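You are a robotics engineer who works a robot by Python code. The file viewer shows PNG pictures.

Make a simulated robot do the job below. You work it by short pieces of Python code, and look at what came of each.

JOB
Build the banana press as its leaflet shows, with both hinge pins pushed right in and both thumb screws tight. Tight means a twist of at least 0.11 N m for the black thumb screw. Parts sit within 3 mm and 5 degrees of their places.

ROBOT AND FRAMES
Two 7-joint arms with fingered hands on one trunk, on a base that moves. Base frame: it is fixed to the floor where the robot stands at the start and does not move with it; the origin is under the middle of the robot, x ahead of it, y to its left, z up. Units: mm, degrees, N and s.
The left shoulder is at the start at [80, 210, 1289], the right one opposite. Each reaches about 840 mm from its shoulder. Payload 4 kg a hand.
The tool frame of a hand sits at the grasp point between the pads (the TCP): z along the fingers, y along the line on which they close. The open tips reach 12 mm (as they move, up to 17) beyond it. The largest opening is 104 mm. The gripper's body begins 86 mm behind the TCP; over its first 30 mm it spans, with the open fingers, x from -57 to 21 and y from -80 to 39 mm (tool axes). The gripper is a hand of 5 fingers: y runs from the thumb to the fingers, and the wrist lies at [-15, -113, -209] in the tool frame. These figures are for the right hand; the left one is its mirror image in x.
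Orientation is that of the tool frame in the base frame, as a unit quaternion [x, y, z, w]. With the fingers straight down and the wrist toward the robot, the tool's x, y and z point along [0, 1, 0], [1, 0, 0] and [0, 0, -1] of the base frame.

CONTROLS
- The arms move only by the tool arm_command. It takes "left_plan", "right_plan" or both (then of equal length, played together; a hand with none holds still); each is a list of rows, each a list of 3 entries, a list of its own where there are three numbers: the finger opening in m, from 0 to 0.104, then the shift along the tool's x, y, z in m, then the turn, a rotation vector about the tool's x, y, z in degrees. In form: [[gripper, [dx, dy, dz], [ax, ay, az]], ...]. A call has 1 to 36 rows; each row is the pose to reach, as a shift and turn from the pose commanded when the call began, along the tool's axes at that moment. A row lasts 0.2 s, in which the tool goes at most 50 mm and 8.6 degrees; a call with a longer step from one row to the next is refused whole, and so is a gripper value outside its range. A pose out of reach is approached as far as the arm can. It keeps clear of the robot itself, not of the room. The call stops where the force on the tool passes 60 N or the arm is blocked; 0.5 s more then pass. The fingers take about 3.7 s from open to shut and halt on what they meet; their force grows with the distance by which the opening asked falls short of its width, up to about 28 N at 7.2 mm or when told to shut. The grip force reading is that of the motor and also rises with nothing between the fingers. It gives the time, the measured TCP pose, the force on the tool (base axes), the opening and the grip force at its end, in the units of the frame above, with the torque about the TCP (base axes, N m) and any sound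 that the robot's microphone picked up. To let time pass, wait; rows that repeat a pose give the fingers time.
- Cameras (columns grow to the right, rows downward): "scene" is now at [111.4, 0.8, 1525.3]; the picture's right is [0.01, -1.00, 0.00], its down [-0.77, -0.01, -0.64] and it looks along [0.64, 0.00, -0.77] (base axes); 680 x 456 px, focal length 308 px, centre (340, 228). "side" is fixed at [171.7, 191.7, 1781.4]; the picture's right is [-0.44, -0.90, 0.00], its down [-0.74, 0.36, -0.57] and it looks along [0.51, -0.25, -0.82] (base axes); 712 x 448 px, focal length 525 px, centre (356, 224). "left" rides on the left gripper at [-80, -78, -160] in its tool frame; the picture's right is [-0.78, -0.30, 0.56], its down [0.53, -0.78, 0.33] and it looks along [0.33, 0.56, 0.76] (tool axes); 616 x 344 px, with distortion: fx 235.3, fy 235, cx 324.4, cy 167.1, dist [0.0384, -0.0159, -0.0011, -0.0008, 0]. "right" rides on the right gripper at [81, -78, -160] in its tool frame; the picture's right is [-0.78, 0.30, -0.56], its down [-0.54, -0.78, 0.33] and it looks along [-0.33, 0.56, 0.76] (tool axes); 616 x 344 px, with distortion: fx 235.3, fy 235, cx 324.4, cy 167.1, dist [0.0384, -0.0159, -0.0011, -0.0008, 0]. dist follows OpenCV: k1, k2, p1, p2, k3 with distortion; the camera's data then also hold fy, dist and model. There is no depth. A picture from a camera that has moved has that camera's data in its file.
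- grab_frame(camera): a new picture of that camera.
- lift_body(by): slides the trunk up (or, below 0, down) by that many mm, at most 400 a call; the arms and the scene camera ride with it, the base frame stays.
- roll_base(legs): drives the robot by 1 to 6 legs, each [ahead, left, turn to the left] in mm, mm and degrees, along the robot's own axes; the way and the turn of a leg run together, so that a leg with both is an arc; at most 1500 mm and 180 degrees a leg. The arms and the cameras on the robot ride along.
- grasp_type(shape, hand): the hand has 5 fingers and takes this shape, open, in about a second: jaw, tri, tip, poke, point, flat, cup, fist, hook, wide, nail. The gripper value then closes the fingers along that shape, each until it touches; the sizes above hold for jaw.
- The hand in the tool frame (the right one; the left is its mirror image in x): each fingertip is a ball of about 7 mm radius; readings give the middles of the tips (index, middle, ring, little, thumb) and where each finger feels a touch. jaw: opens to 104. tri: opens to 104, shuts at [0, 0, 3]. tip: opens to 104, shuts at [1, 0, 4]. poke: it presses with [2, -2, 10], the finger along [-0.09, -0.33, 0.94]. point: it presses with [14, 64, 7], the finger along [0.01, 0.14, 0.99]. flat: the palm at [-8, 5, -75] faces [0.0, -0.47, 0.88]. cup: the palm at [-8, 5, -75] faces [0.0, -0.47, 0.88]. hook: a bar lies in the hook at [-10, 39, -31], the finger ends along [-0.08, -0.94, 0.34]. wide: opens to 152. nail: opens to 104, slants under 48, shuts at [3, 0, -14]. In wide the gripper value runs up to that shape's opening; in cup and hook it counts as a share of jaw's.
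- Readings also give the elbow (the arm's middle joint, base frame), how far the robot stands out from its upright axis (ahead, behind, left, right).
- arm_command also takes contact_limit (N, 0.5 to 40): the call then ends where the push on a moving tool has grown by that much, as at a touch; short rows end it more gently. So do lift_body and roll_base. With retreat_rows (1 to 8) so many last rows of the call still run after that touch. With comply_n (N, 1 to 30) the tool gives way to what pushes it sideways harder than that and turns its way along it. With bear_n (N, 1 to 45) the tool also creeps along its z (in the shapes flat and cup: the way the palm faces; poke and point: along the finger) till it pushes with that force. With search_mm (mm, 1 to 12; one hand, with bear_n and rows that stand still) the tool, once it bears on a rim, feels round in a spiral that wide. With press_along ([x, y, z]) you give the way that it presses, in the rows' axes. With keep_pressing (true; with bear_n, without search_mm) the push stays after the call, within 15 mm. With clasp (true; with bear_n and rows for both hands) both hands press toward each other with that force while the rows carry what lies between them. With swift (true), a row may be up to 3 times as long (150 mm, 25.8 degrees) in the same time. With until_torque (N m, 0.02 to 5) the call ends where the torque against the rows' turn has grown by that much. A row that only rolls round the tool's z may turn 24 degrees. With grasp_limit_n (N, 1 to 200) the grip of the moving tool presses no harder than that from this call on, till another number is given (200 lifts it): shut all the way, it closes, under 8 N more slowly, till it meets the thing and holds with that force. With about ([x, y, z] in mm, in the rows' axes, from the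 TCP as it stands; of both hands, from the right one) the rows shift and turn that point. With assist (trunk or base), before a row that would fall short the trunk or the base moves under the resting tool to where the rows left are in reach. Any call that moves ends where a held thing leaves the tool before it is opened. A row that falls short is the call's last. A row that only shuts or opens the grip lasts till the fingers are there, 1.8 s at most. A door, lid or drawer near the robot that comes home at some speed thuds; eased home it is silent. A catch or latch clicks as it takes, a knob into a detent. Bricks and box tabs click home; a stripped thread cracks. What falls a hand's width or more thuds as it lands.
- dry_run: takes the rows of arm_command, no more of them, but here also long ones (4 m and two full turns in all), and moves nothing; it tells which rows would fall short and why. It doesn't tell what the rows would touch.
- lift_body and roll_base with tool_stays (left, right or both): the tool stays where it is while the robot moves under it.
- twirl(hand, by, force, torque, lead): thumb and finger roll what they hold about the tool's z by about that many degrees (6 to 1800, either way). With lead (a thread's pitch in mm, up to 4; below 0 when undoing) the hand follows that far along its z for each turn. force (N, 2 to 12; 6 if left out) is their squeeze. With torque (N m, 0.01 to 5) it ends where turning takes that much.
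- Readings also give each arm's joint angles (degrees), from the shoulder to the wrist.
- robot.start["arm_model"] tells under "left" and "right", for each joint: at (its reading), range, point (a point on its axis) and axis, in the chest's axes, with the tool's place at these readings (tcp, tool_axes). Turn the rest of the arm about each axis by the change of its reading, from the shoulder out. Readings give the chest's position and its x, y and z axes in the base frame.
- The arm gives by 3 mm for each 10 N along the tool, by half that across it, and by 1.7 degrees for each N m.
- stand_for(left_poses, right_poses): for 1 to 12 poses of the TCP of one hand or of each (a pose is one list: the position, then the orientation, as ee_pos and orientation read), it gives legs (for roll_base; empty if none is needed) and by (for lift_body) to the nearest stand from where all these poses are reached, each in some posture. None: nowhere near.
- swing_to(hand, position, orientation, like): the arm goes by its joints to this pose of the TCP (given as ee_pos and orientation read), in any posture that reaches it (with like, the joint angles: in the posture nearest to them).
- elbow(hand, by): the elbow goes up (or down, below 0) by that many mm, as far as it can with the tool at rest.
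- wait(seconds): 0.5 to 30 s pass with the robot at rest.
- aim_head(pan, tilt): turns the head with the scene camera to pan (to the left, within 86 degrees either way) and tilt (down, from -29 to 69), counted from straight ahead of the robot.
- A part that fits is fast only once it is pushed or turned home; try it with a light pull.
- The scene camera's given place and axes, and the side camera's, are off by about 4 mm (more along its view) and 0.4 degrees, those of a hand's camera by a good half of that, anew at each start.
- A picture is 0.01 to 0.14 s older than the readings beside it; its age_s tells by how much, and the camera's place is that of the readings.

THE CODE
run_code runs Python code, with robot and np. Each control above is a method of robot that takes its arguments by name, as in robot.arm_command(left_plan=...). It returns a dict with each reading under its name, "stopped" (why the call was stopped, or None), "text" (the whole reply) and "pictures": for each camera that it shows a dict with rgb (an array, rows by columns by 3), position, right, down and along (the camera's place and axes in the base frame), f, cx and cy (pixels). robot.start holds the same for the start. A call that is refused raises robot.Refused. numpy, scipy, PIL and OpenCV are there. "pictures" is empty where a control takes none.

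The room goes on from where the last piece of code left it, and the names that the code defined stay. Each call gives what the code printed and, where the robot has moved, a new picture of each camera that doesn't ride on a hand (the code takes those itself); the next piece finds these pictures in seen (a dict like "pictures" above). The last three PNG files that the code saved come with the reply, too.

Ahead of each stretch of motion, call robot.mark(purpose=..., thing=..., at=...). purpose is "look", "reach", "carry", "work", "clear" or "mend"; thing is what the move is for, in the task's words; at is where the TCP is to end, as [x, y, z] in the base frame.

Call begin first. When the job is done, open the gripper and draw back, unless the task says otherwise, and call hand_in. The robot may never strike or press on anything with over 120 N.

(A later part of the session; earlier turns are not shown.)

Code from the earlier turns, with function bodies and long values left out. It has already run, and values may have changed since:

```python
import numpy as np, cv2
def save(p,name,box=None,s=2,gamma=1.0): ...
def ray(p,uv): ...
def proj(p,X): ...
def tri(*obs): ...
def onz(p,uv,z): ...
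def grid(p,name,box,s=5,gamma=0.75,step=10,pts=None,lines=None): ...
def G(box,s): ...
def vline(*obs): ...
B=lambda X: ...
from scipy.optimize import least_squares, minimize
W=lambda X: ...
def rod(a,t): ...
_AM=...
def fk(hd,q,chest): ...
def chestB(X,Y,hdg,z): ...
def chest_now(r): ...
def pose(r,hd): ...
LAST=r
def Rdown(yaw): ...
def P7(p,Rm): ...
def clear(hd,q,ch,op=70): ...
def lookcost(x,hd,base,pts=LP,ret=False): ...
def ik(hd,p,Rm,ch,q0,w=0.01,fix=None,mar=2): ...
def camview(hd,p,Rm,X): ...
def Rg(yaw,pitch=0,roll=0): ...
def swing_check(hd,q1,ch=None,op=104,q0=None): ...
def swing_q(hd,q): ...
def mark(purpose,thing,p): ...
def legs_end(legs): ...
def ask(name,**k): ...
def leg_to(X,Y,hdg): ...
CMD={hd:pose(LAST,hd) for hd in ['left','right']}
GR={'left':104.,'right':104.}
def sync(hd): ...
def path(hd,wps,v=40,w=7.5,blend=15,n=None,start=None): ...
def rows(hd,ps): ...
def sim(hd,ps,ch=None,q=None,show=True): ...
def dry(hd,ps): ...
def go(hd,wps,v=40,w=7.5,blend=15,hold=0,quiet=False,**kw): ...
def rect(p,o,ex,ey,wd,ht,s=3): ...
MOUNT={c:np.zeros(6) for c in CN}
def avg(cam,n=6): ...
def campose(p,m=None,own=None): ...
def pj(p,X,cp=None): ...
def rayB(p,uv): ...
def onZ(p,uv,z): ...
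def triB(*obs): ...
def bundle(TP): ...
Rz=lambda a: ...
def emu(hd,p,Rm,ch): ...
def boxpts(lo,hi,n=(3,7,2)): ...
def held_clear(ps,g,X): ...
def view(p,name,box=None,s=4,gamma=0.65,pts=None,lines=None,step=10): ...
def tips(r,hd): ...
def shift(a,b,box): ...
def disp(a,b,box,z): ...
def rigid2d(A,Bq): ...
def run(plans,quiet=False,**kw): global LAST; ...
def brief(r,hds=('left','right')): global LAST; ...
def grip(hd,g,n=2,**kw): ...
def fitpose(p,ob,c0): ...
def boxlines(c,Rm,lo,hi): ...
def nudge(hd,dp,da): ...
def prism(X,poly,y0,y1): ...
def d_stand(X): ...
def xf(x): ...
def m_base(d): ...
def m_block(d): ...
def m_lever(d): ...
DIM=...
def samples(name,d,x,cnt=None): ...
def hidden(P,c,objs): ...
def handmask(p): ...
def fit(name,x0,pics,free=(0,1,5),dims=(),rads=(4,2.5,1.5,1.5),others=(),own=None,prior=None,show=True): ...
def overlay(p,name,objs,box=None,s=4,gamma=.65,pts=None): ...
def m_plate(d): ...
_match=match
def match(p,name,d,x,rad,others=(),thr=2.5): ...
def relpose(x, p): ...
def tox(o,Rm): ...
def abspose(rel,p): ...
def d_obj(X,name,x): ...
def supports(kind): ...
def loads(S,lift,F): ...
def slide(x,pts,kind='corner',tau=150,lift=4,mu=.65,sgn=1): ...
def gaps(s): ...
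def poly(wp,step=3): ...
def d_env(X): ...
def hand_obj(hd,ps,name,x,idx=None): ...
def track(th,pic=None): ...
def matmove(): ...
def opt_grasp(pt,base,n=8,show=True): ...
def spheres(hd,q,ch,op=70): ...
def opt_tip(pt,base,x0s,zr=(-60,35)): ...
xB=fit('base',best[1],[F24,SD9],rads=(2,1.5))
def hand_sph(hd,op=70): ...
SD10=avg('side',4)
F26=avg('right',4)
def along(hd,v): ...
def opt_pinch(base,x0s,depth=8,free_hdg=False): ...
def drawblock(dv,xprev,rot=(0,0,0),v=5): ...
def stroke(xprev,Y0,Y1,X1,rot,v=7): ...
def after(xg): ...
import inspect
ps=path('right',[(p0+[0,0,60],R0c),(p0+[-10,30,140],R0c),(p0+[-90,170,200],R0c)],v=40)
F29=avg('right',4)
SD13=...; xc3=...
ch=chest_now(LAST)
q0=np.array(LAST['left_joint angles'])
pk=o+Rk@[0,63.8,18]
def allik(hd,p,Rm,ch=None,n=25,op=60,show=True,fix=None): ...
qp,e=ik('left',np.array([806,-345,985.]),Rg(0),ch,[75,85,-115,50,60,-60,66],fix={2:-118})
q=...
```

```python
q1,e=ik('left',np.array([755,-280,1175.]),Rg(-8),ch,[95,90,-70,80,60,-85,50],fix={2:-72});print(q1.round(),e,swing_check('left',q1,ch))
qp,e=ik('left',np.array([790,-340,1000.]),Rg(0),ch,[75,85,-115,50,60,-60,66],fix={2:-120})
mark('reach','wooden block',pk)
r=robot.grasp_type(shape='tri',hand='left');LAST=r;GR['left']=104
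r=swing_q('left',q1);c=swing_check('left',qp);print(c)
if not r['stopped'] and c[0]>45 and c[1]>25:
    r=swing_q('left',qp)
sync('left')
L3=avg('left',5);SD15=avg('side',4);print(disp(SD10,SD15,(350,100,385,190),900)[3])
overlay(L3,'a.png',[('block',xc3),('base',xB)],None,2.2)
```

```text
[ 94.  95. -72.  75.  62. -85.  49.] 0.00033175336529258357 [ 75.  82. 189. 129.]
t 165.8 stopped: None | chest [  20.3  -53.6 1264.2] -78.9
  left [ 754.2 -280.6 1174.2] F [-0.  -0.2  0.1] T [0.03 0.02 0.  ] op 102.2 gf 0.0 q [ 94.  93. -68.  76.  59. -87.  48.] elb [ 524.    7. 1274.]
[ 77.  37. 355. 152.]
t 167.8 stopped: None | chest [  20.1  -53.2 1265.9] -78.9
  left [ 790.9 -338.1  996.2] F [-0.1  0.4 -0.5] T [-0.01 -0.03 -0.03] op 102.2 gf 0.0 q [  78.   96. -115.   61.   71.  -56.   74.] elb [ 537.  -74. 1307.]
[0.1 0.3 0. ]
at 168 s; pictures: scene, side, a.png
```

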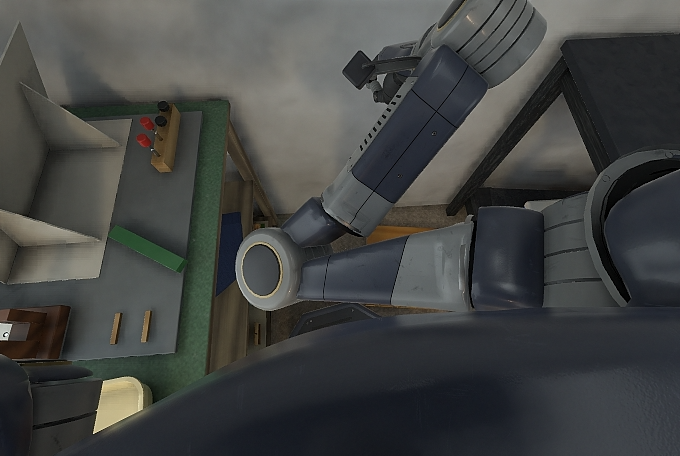

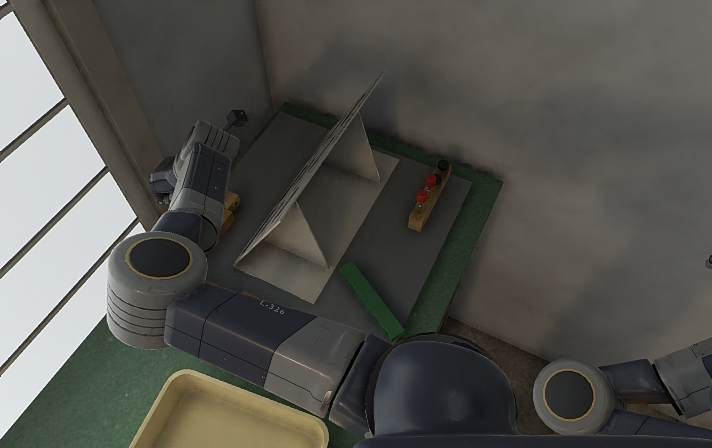

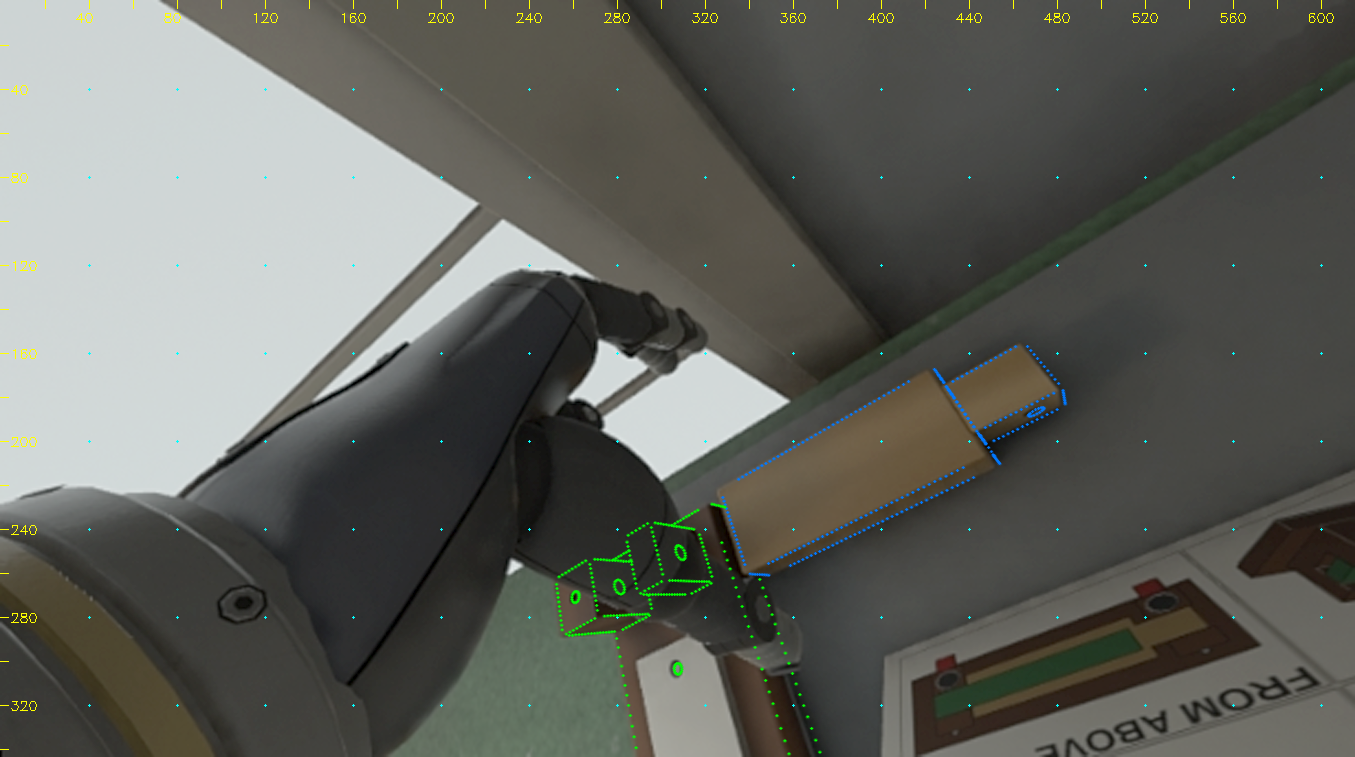

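```python
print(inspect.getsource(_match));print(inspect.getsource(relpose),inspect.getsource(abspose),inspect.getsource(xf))
def pmask(polys,s=1,box=(0,0)):
    m=np.zeros((344,616),np.uint8)
    for poly in polys: cv2.fillPoly(m,[(np.array(poly)/s+box[:2]).round().astype(np.int32)],1)
    return cv2.dilate(m,np.ones((5,5),np.uint8))>0
print(F26['mask'].dtype,F26['mask'][300,500],F26['mask'][10,10])
Rp=Rg(-.5,0,0)
ps=path('left',[(pk+[0,0,52],Rp,82)],v=30);Q,cm,_=sim('left',ps)
r=run({'left':ps+[ps[-1]]})
L4=avg('left',5);overlay(L4,'a.png',[('block',xc3),('base',xB)],None,2.2);print(r['left_fingertips'])
```

```text
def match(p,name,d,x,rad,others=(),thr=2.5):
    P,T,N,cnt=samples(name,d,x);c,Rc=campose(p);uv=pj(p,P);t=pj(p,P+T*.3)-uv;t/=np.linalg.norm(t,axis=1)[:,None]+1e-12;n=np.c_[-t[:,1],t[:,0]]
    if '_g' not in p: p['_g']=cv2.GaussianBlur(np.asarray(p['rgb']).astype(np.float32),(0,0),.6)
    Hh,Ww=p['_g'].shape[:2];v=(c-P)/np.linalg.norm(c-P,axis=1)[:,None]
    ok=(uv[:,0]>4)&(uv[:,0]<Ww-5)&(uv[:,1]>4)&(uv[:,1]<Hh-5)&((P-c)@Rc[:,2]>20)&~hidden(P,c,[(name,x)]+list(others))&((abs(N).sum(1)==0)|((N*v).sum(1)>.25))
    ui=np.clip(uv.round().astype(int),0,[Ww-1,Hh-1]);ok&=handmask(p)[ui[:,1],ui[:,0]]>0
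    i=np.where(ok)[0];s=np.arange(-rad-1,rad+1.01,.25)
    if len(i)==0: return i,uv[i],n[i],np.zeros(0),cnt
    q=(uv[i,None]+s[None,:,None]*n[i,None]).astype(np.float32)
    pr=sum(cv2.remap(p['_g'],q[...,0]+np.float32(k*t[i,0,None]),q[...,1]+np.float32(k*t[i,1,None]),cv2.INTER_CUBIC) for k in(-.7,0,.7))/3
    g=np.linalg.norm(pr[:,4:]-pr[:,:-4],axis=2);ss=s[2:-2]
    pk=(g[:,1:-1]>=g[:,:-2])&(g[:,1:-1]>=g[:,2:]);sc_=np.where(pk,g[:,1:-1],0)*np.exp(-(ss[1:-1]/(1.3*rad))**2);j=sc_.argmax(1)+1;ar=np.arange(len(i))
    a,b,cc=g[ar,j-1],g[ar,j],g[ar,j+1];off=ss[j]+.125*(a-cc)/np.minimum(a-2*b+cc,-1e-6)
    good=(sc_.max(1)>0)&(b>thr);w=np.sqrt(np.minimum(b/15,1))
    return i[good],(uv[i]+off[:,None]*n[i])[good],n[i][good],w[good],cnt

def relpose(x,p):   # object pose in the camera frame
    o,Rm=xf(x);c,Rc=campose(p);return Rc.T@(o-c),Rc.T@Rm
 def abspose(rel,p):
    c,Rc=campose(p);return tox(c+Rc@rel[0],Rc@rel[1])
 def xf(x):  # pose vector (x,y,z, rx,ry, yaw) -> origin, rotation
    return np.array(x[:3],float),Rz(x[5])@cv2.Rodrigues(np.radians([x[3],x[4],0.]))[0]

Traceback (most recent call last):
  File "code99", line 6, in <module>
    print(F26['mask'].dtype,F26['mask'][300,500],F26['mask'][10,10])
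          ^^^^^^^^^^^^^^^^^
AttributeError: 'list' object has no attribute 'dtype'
at 168 s; pictures: none, as the robot has not moved
```

```python
Rp=Rg(-.5,0,0)
ps=path('left',[(pk+[0,0,52],Rp,82)],v=30);Q,cm,_=sim('left',ps)
r=run({'left':ps+[ps[-1]]})
L4=avg('left',5);overlay(L4,'a.png',[('block',xc3),('base',xB)],None,2.2);print(r['left_fingertips'])
```

```text
sim rows 5 err 0.0 clear(stand,wall,rwall,bench) [ 59.  21. 338.  57.] q end [  69.   83. -118.   42.   68.  -47.   72.]
  off left [-1.2  0.1 -0.4] [0.1 0.1 0.4]
t 169.5 stopped: None | chest [  20.1  -53.2 1266.3] -78.9
  left [ 811.2 -356.5  899.6] F [0.8 0.  0.8] T [ 0.   -0.03  0.01] op 85.9 gf 14.8 q [  70.   83. -118.   43.   67.  -47.   72.] elb [ 540. -117. 1237.]
[[-7.3, 48.8, 5.8], [8.8, 49.2, 4.0], [25.5, -6.7, -54.8], [37.0, -7.4, -62.1], [-0.5, -49.4, 3.2]]
at 170 s; pictures: scene, side, a.png
```

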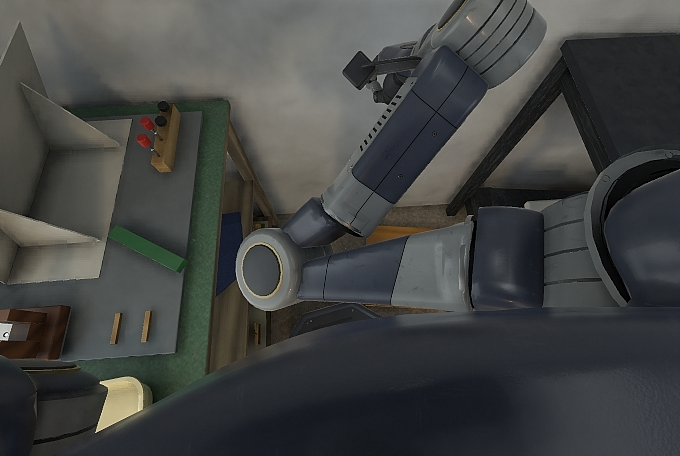

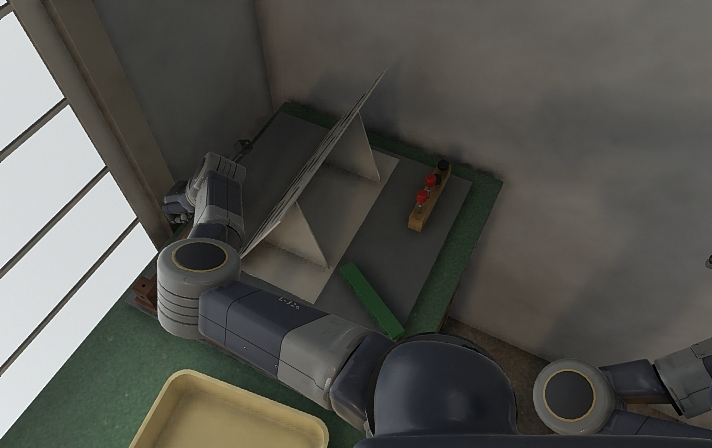

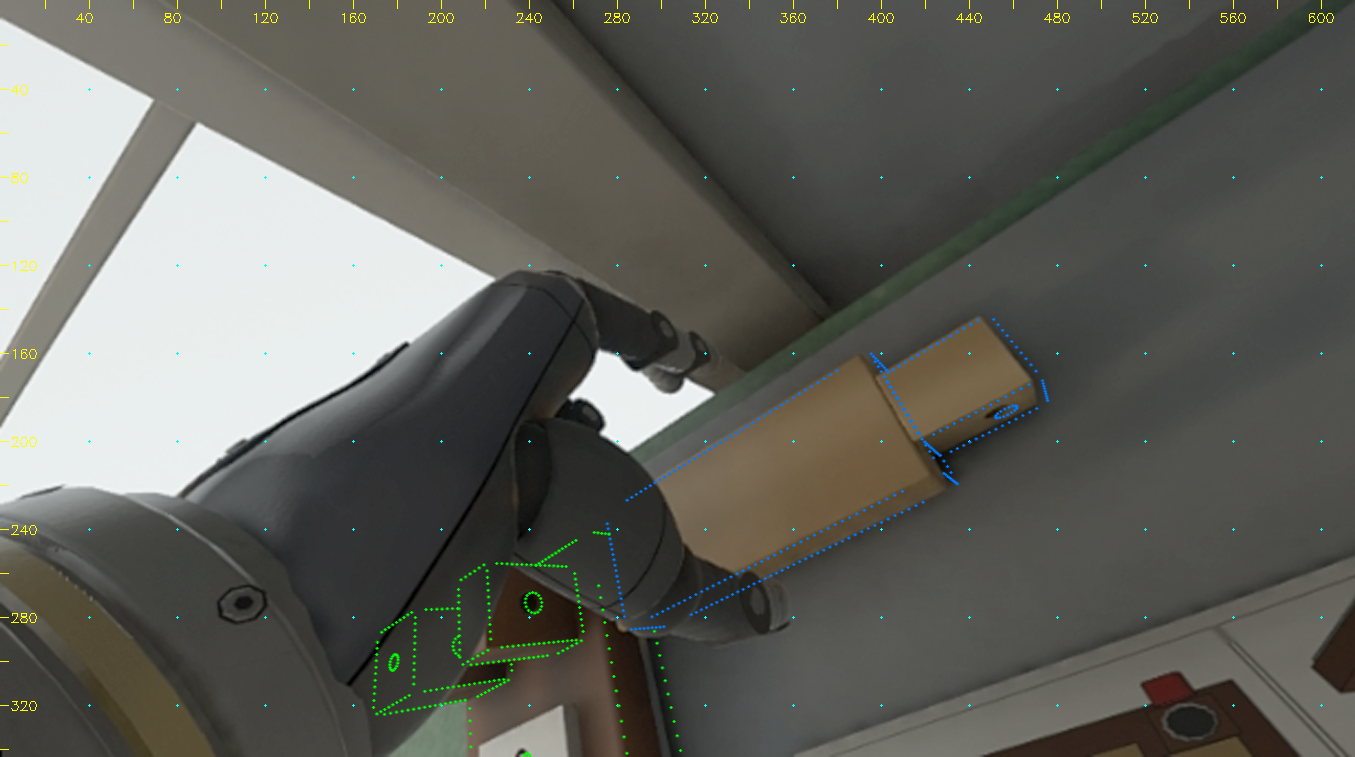

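```python
print(fit('block',xc3,[L3],others=[('base',xB)]),fit('block',xc3+[0,3,0,0,0,0],[L4],others=[('base',xB)]))
pk2=pk+[0.3,1.5,0]
r=go('left',[(pk2,Rp,72)],v=18)
r=grip('left',44,3)
print(r['left_fingertips'])
L5=avg('left',6);x5=fit('block',xc3+[0,3,0,0,0,0],[L5],others=[('base',xB)]);overlay(L5,'a.png',[('block',x5),('base',xB)],None,2.2)
```

```text
block [ 812.52 -417.78  830.      0.      0.     -0.34] +- [0.14 0.2  0.12] n [269] rms 0.33 {}
block [ 813.02 -417.39  830.      0.      0.     -0.16] +- [0.11 0.12 0.15] n [205] rms 0.35 {}
[ 812.518 -417.777  830.       0.       0.      -0.34 ] [ 813.019 -417.388  830.       0.       0.      -0.156]
  off left [-0.5  1.5 -0.5] [0.1 0.1 0.4]
t 170.8 stopped: None | chest [  20.2  -53.2 1265.7] -78.9
  left [ 812.1 -353.5  847.5] F [-0.2  0.6  1. ] T [-0.01  0.04 -0.03] op 70.6 gf 0.0 q [  67.   76. -119.   35.   66.  -42.   72.] elb [ 531. -132. 1203.]
  off left [-0.5  0.9 -0.7] [0.  0.3 0.5]
t 172.5 stopped: None | chest [  20.2  -53.4 1265.7] -78.9
  left [ 812.1 -354.2  847.3] F [ 0.2 -0.1  0.3] T [-0.    0.03  0.  ] op 48.2 gf 11.7 q [  67.   76. -119.   35.   66.  -42.   72.] elb [ 530. -136. 1203.]
   left_mean force : [ 0.3  -0.15  0.05]
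   left_touch : [[-9.2, 28.0, 3.9], [8.6, 28.5, 4.0], None, None, [0.1, -27.8, 2.9]]
[[-9.0, 31.9, 4.1], [8.5, 31.9, 3.9], [23.5, -7.2, -64.4], [36.0, -6.6, -69.2], [0.3, -32.6, 2.6]]
block [ 815.09 -417.37  830.      0.      0.      0.55] +- [0.13 0.13 0.11] n [155] rms 0.4 {}
at 172 s; pictures: scene, side, a.png
```

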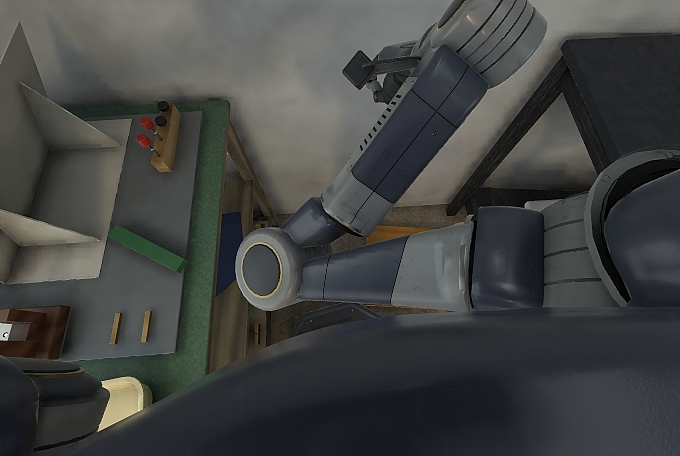

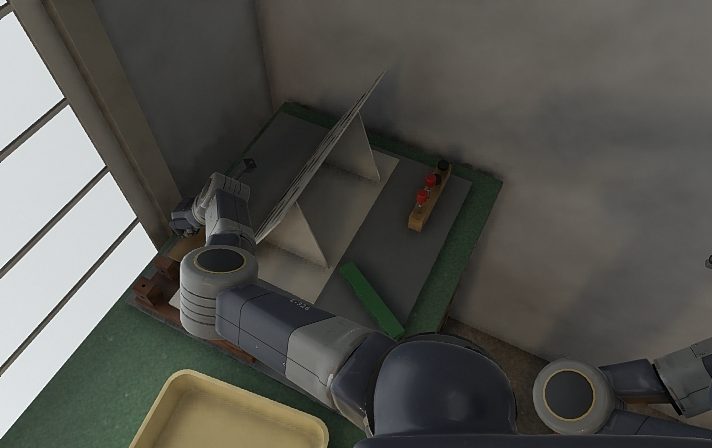

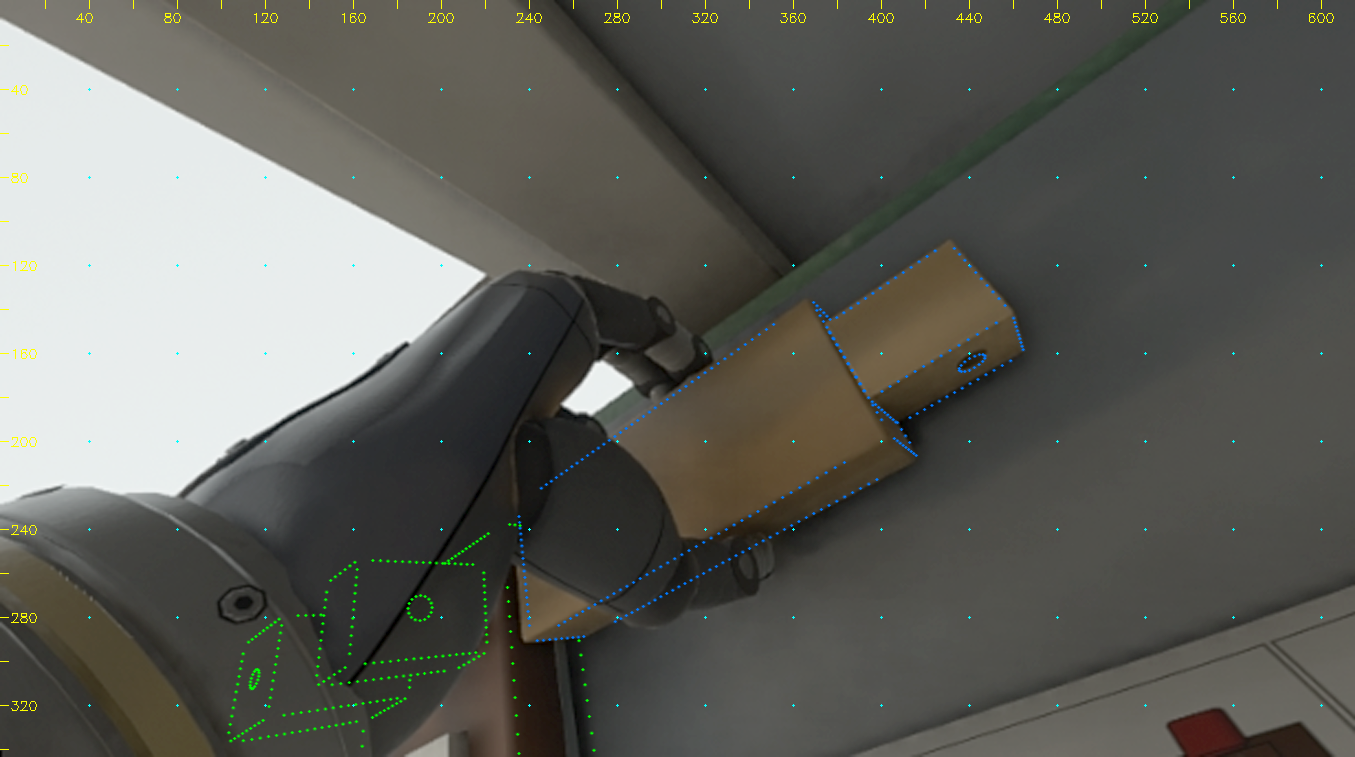

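```python
def bundle(obs,X,free,dims={},mounts=(),rads=(2.5,1.5,1.5),others={},dprior=.1):
    """obs: [(pic,name,key)], X: {key:pose}, free {key:idx}, dims {name:[keys]}"""
    pics=[];[pics.append(p) for p,_,_ in obs if not any(p is q for q in pics)];so=np.array([.6,.6,.6,.1,.1,.1]);sm=np.array([2.5,2.5,3,.25,.25,.25])
    X={k:np.array(v,float) for k,v in X.items()};fl=[(k,i) for k in free for i in free[k]];dl=[(n,k) for n in dims for k in dims[n]]
    d0=np.array([DIM[n][k] for n,k in dl]);a=len(fl);b=a+len(dl);c=b+6*len(mounts)
    for rad in rads:
        M=[match(p,n,DIM[n],X[k],rad,[(n2,X[k2]) for p2,n2,k2 in obs if p2 is p and k2!=k]) for p,n,k in obs]
        def f(z):
            XX={k:v.copy() for k,v in X.items()};D={n:dict(DIM[n]) for n in DIM};Mo=dict(MOUNT)
            for j,(k,i) in enumerate(fl): XX[k][i]=z[j]
            for j,(n,k) in enumerate(dl): D[n][k]=z[a+j]
            for j,m in enumerate(mounts): Mo[m]=z[b+6*j:b+6*j+6]
            e=[];S={}
            for (p,n,k),(i,uv,nn,w,cnt) in zip(obs,M):
                if not len(i): continue
                j=[q is p for q in pics].index(True)
                if k not in S: S[k]=samples(n,D[n],XX[k],cnt)[0]
                e.append(((pj(p,S[k][i],campose(p,Mo[p['cam']],z[c+6*j:c+6*j+6]))-uv)*nn).sum(1)*w)
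            e=np.concatenate(e);e=np.sign(e)*.5*np.sqrt(np.log1p((e/.5)**2))
            return np.r_[e,(z[a:b]-d0)*dprior,(z[b:c].reshape(-1,6)/sm).ravel(),(z[c:].reshape(-1,6)/so).ravel()]
        z0=np.r_[[X[k][i] for k,i in fl],[DIM[n][k] for n,k in dl],np.ravel([MOUNT[m] for m in mounts]),np.ravel([p.get('own',np.zeros(6)) for p in pics])]
        s=least_squares(f,z0,max_nfev=8);z=s.x
        for j,(k,i) in enumerate(fl): X[k][i]=z[j]
        for j,(n,k) in enumerate(dl): DIM[n][k]=z[a+j]
        for j,m in enumerate(mounts): MOUNT[m]=z[b+6*j:b+6*j+6]
        for j,p in enumerate(pics): p['own']=z[c+6*j:c+6*j+6]
    sg=np.sqrt(np.diag(np.linalg.pinv(s.jac.T@s.jac)));m=sum(len(x[0]) for x in M)
    print('n',[len(x[0]) for x in M],'rms',np.sqrt(np.mean(s.fun[:m]**2)).round(3))
    for k in free: print(' ',k,X[k].round(2),'+-',np.round([sg[j] for j,(kk,i) in enumerate(fl) if kk==k],2))
    print(' ',{n[:2]+'.'+k:(round(float(DIM[n][k]),2),round(float(sg[a+j]),2)) for j,(n,k) in enumerate(dl)})
    for j,m in enumerate(mounts): print(' ',m,MOUNT[m].round(2),'+-',sg[b+6*j:b+6*j+6].round(2))
    return X
import copy;DIM_old=copy.deepcopy(DIM);MOUNT_old=copy.deepcopy(MOUNT)
L5['mask']=[[[235,185],[280,195],[312,240],[356,240],[356,270],[300,290],[235,255]]]
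L4['mask']=[[[235,185],[285,195],[315,245],[362,262],[362,290],[300,298],[235,255]]]
obs=[(p,n,k) for p in (SD13,F29,L3,L4) for n,k in (('block','K'),('base','B'))]+[(L5,'block','K5')]
Xb=bundle(obs,{'K':xc3+[.5,2,0,0,0,0],'B':xB,'K5':x5},{'K':(0,1,5),'B':(0,1,5),'K5':(0,1,5)},{'block':['w','l','h','tw','tl','th','hy','hz','r']},['left'],rads=(3,2,1.5))
overlay(L5,'a.png',[('block',Xb['K5'])],(340,95,480,225),8);view(L5,'b.png',(340,95,480,225),8,gamma=.5)
```

```text
n [261, 780, 96, 571, 274, 51, 206, 90, 180] rms 0.314
  K [ 811.27 -418.24  830.      0.      0.     -0.46] +- [0.9  0.89 0.14]
  B [ 700.36 -208.97  830.      0.      0.     90.19] +- [0.73 0.72 0.08]
  K5 [ 813.5  -417.86  830.      0.      0.      0.29] +- [1.21 1.22 0.19]
  {'bl.w': (27.78, 0.12), 'bl.l': (152.78, 0.44), 'bl.h': (30.49, 0.4), 'bl.tw': (14.9, 0.11), 'bl.tl': (43.21, 0.21), 'bl.th': (30.73, 0.49), 'bl.hy': (-29.19, 0.28), 'bl.hz': (17.15, 0.66), 'bl.r': (4.38, 0.21)}
  left [ 3.43 -0.37  2.74  0.09  0.14  0.01] +- [1.12 1.12 0.85 0.16 0.17 0.12]
at 172 s; pictures: a.png, b.png
```

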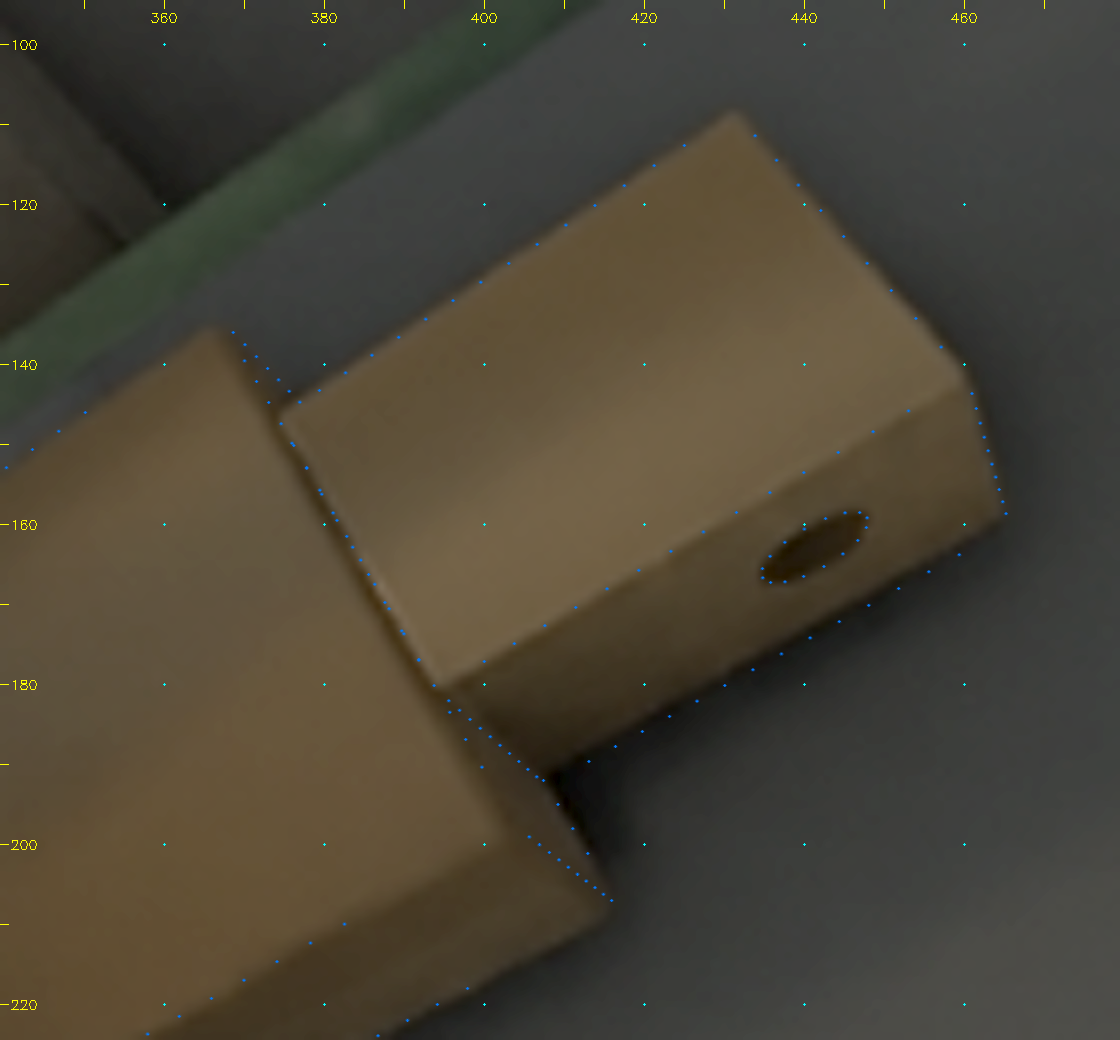

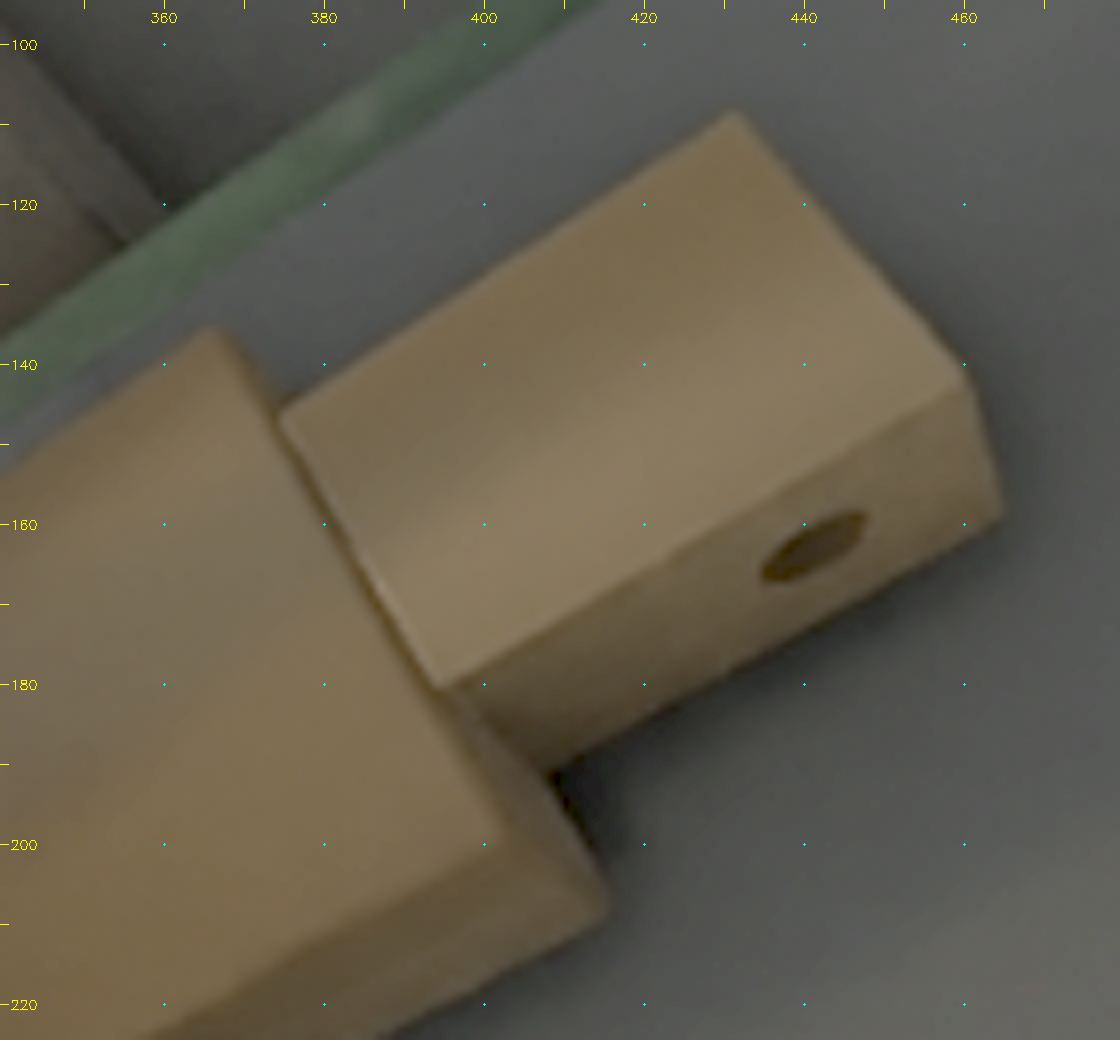

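```python
xB=Xb['B']
ph=np.array([718,-209,966.])
ps=path('left',[(pk2+[0,0,3],Rp,38),(pk2+[0,-3,35],Rp),(pk2+[-4,-3,112],Rg(2)),(np.array([760,-280,975.]),Rg(45)),(ph,Rg(90))],v=26,w=7,blend=15)
Q,cm,_=sim('left',ps);print(Q[-1])
g0=CMD['left'];o,Rk=xf(Xb['K5']);Pb=samples('block',DIM['block'],Xb['K5'])[0];Lb=(Pb-g0[0])@g0[1]
print([round(d_obj(p+Lb@Rm.T,'base',xB).min()) for p,Rm,_ in ps],held_clear(ps,g0,Pb).min(0).round())
mark('carry','wooden block',[713,-209,889])
r=run({'left':[(pk2,Rp,38)]+ps[:4]});print(r['left_fingertips'])
L6=avg('left',3);L6['mask']=L5['mask'];x6=abspose(relpose(Xb['K5'],L5),L6);x6b=fit('block',x6,[L6],free=range(6));print((x6b-x6).round(2))
if not r['stopped'] and abs(x6b-x6).max()<4:
    r=run({'left':ps[4:]+[ps[-1]]})
    L6=avg('left',6);L6['mask']=L5['mask'];x6=abspose(relpose(Xb['K5'],L5),L6)
overlay(L6,'a.png',[('block',x6),('base',xB)],None,2.2)
```

```text
sim rows 18 err 0.1 clear(stand,wall,rwall,bench) [ 45.  31. 334.  18.] q end [  75.   91. -115.   50.   84. -101.  143.]
[  75.135   90.617 -114.958   50.479   84.342 -100.967  142.884]
[8, 11, 24, 25, 35, 34, 36, 39, 43, 47, 48, 46, 39, 32, 25, 19, 15, 13] [ 61.  55. 343.  13.]
  off left [-0.1 -0.  -1.6] [-0.1  0.2 -0. ]
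t 174.0 stopped: None | chest [  20.4  -53.2 1265.7] -78.9
  left [ 809.7 -358.1  936.6] F [ 0.3  0.7 -2. ] T [-0.02  0.03 -0.02] op 43.7 gf 24.2 q [  71.   88. -117.   47.   69.  -51.   73.] elb [ 538. -114. 1261.]
   left_touch : [[-9.0, 28.7, 3.7], [9.1, 28.6, 4.1], None, None, [0.3, -28.5, 2.9]]
[[-9.0, 31.9, 4.1], [8.5, 31.9, 3.9], [24.9, -3.6, -65.0], [36.9, -6.6, -70.2], [0.3, -32.6, 2.6]]
block [ 812.37 -421.3   919.7    -0.29   -0.67    1.04] +- [0.32 0.13 0.46 0.23 0.53 0.13] n [182] rms 0.3 {}
[-0.61  0.25  0.84 -0.21 -0.61 -0.61]
  off left [-1.3 -0.6 -0.5] [0.  0.  0.4]
t 177.3 stopped: None | chest [  20.4  -53.1 1266.2] -78.9
  left [ 716.7 -209.6  965.5] F [ 0.5 -0.4 -1.6] T [-0.01  0.01 -0.04] op 44.0 gf 24.2 q [  76.   90. -114.   51.   84. -101.  144.] elb [ 540.  -89. 1278.]
   left_touch : [[-9.1, 28.4, 4.0], [9.4, 27.8, 3.8], None, None, [-0.1, -27.6, 3.0]]
at 177 s; pictures: scene, side, a.png
```

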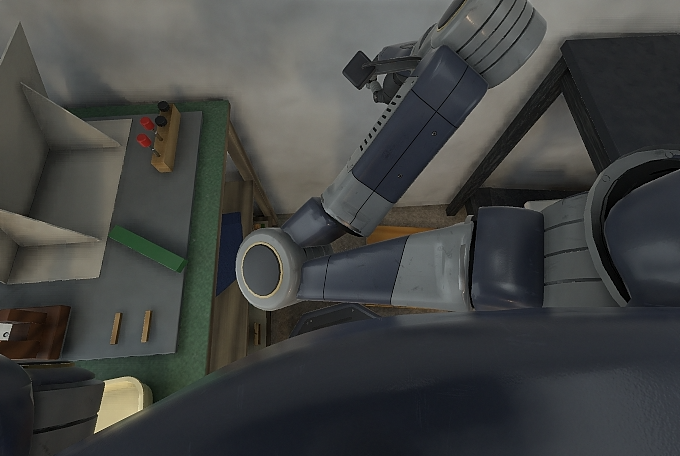

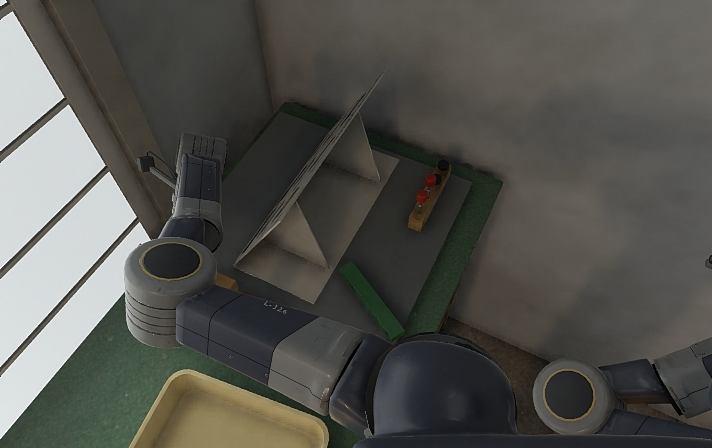

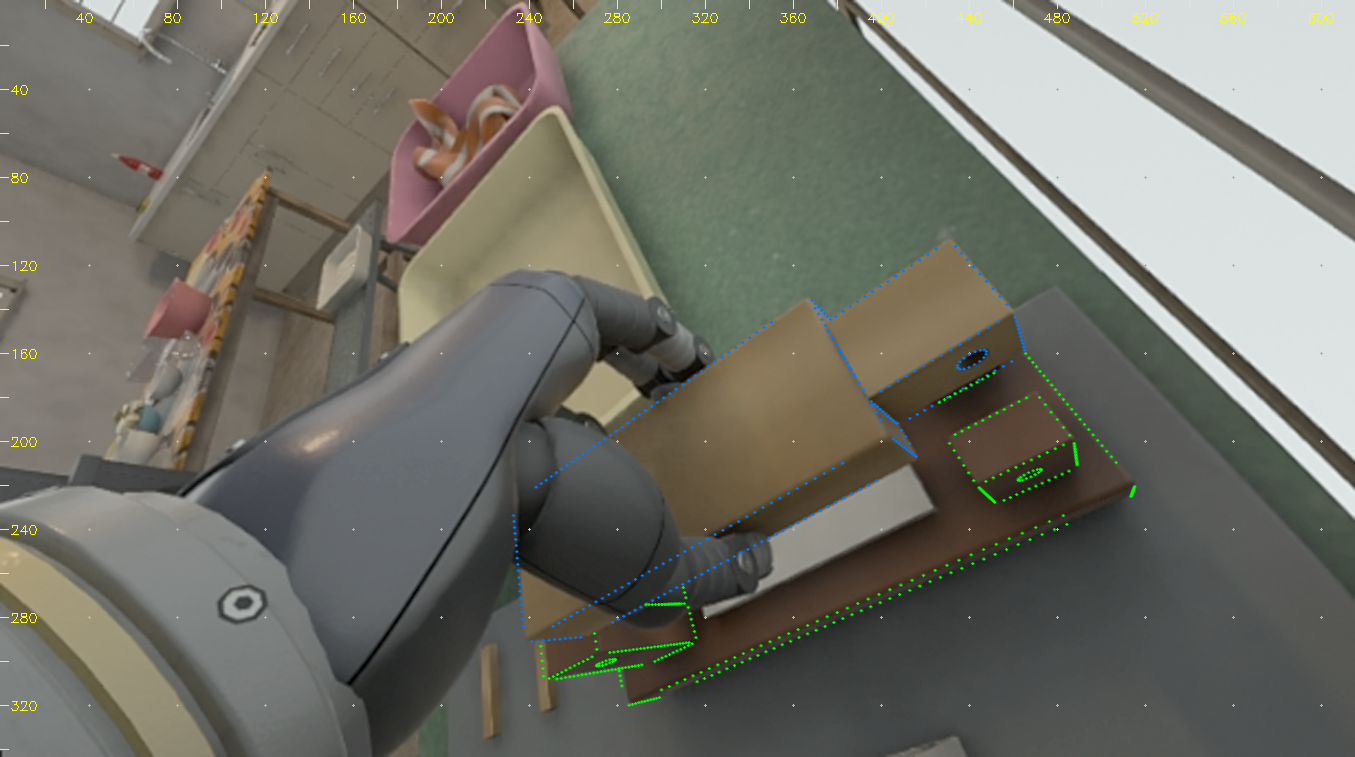

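```python
def inbase(xo,xb):
    o,Rm=xf(xo);b,Rb=xf(xb);return tox(Rb.T@(o-b),Rb.T@Rm)
def aim(hd,xo,xb,rel):
    b,Rb=xf(xb);t,Rt=xf(rel);t=b+Rb@t;Rt=Rb@Rt;o,Ro=xf(xo);D=Rt@Ro.T;p,Rm=CMD[hd]
    return t+D@(p-o),D@Rm
x6=fit('block',x6,[L6],free=range(6),prior=[1,1,1,.5,.5,1]);b6=fit('base',xB,[L6],others=[('block',x6)])
print(inbase(x6,b6).round(2))
yK=DIM['base']['yL']-DIM['block']['hy'];print(yK)
t=aim('left',x6,b6,[0,yK-5,86,0,0,0]);print(t[0])
r=go('left',[t],v=12,hold=1)
relK=relpose(x6,L6)
L7=avg('left',6);L7['mask']=L5['mask'];x7=fit('block',abspose(relK,L7),[L7],free=range(6),prior=[1,1,1,.5,.5,1]);b7=fit('base',b6,[L7],others=[('block',x7)])
print(inbase(x7,b7).round(2))
overlay(L7,'a.png',[('block',x7),('base',b7)],(220,90,560,344),4);view(L7,'b.png',(380,100,540,260),7,gamma=.5)
```

```text
block [ 780.05 -208.3   946.78   -0.12    0.07   90.8 ] +- [0.13 0.25 0.41 0.21 0.35 0.13] n [186] rms 0.38 {}
base [ 700.61 -208.24  830.      0.      0.     90.24] +- [0.16 0.09 0.06] n [288] rms 0.36 {}
[ -0.4  -79.44 116.78  -0.12   0.07   0.56]
-75.98862396092176
[ 719.587 -208.011  935.353]
  off left [-0.7  0.4  0.4] [ 0.1 -0.1  0.5]
t 178.5 stopped: None | chest [  20.5  -53.2 1266.2] -78.9
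  left [ 718.9 -207.6  935.8] F [ 0.4 -0.5 -1.4] T [ 0.03 -0.05  0.01] op 44.0 gf 23.7 q [  75.   87. -115.   49.   82.  -99.  143.] elb [ 539.  -93. 1256.]
   left_touch : [[-8.3, 27.9, 4.2], [9.2, 27.8, 4.2], None, None, [0.5, -28.0, 2.9]]
block [ 781.96 -207.82  916.37   -0.15   -0.13   90.24] +- [0.12 0.24 0.39 0.2  0.34 0.11] n [187] rms 0.35 {}
base [ 700.01 -208.3   830.      0.      0.     90.3 ] +- [0.15 0.1  0.06] n [281] rms 0.39 {}
[  0.05 -81.95  86.37  -0.15  -0.13  -0.06]
at 179 s; pictures: scene, side, a.png, b.png
```

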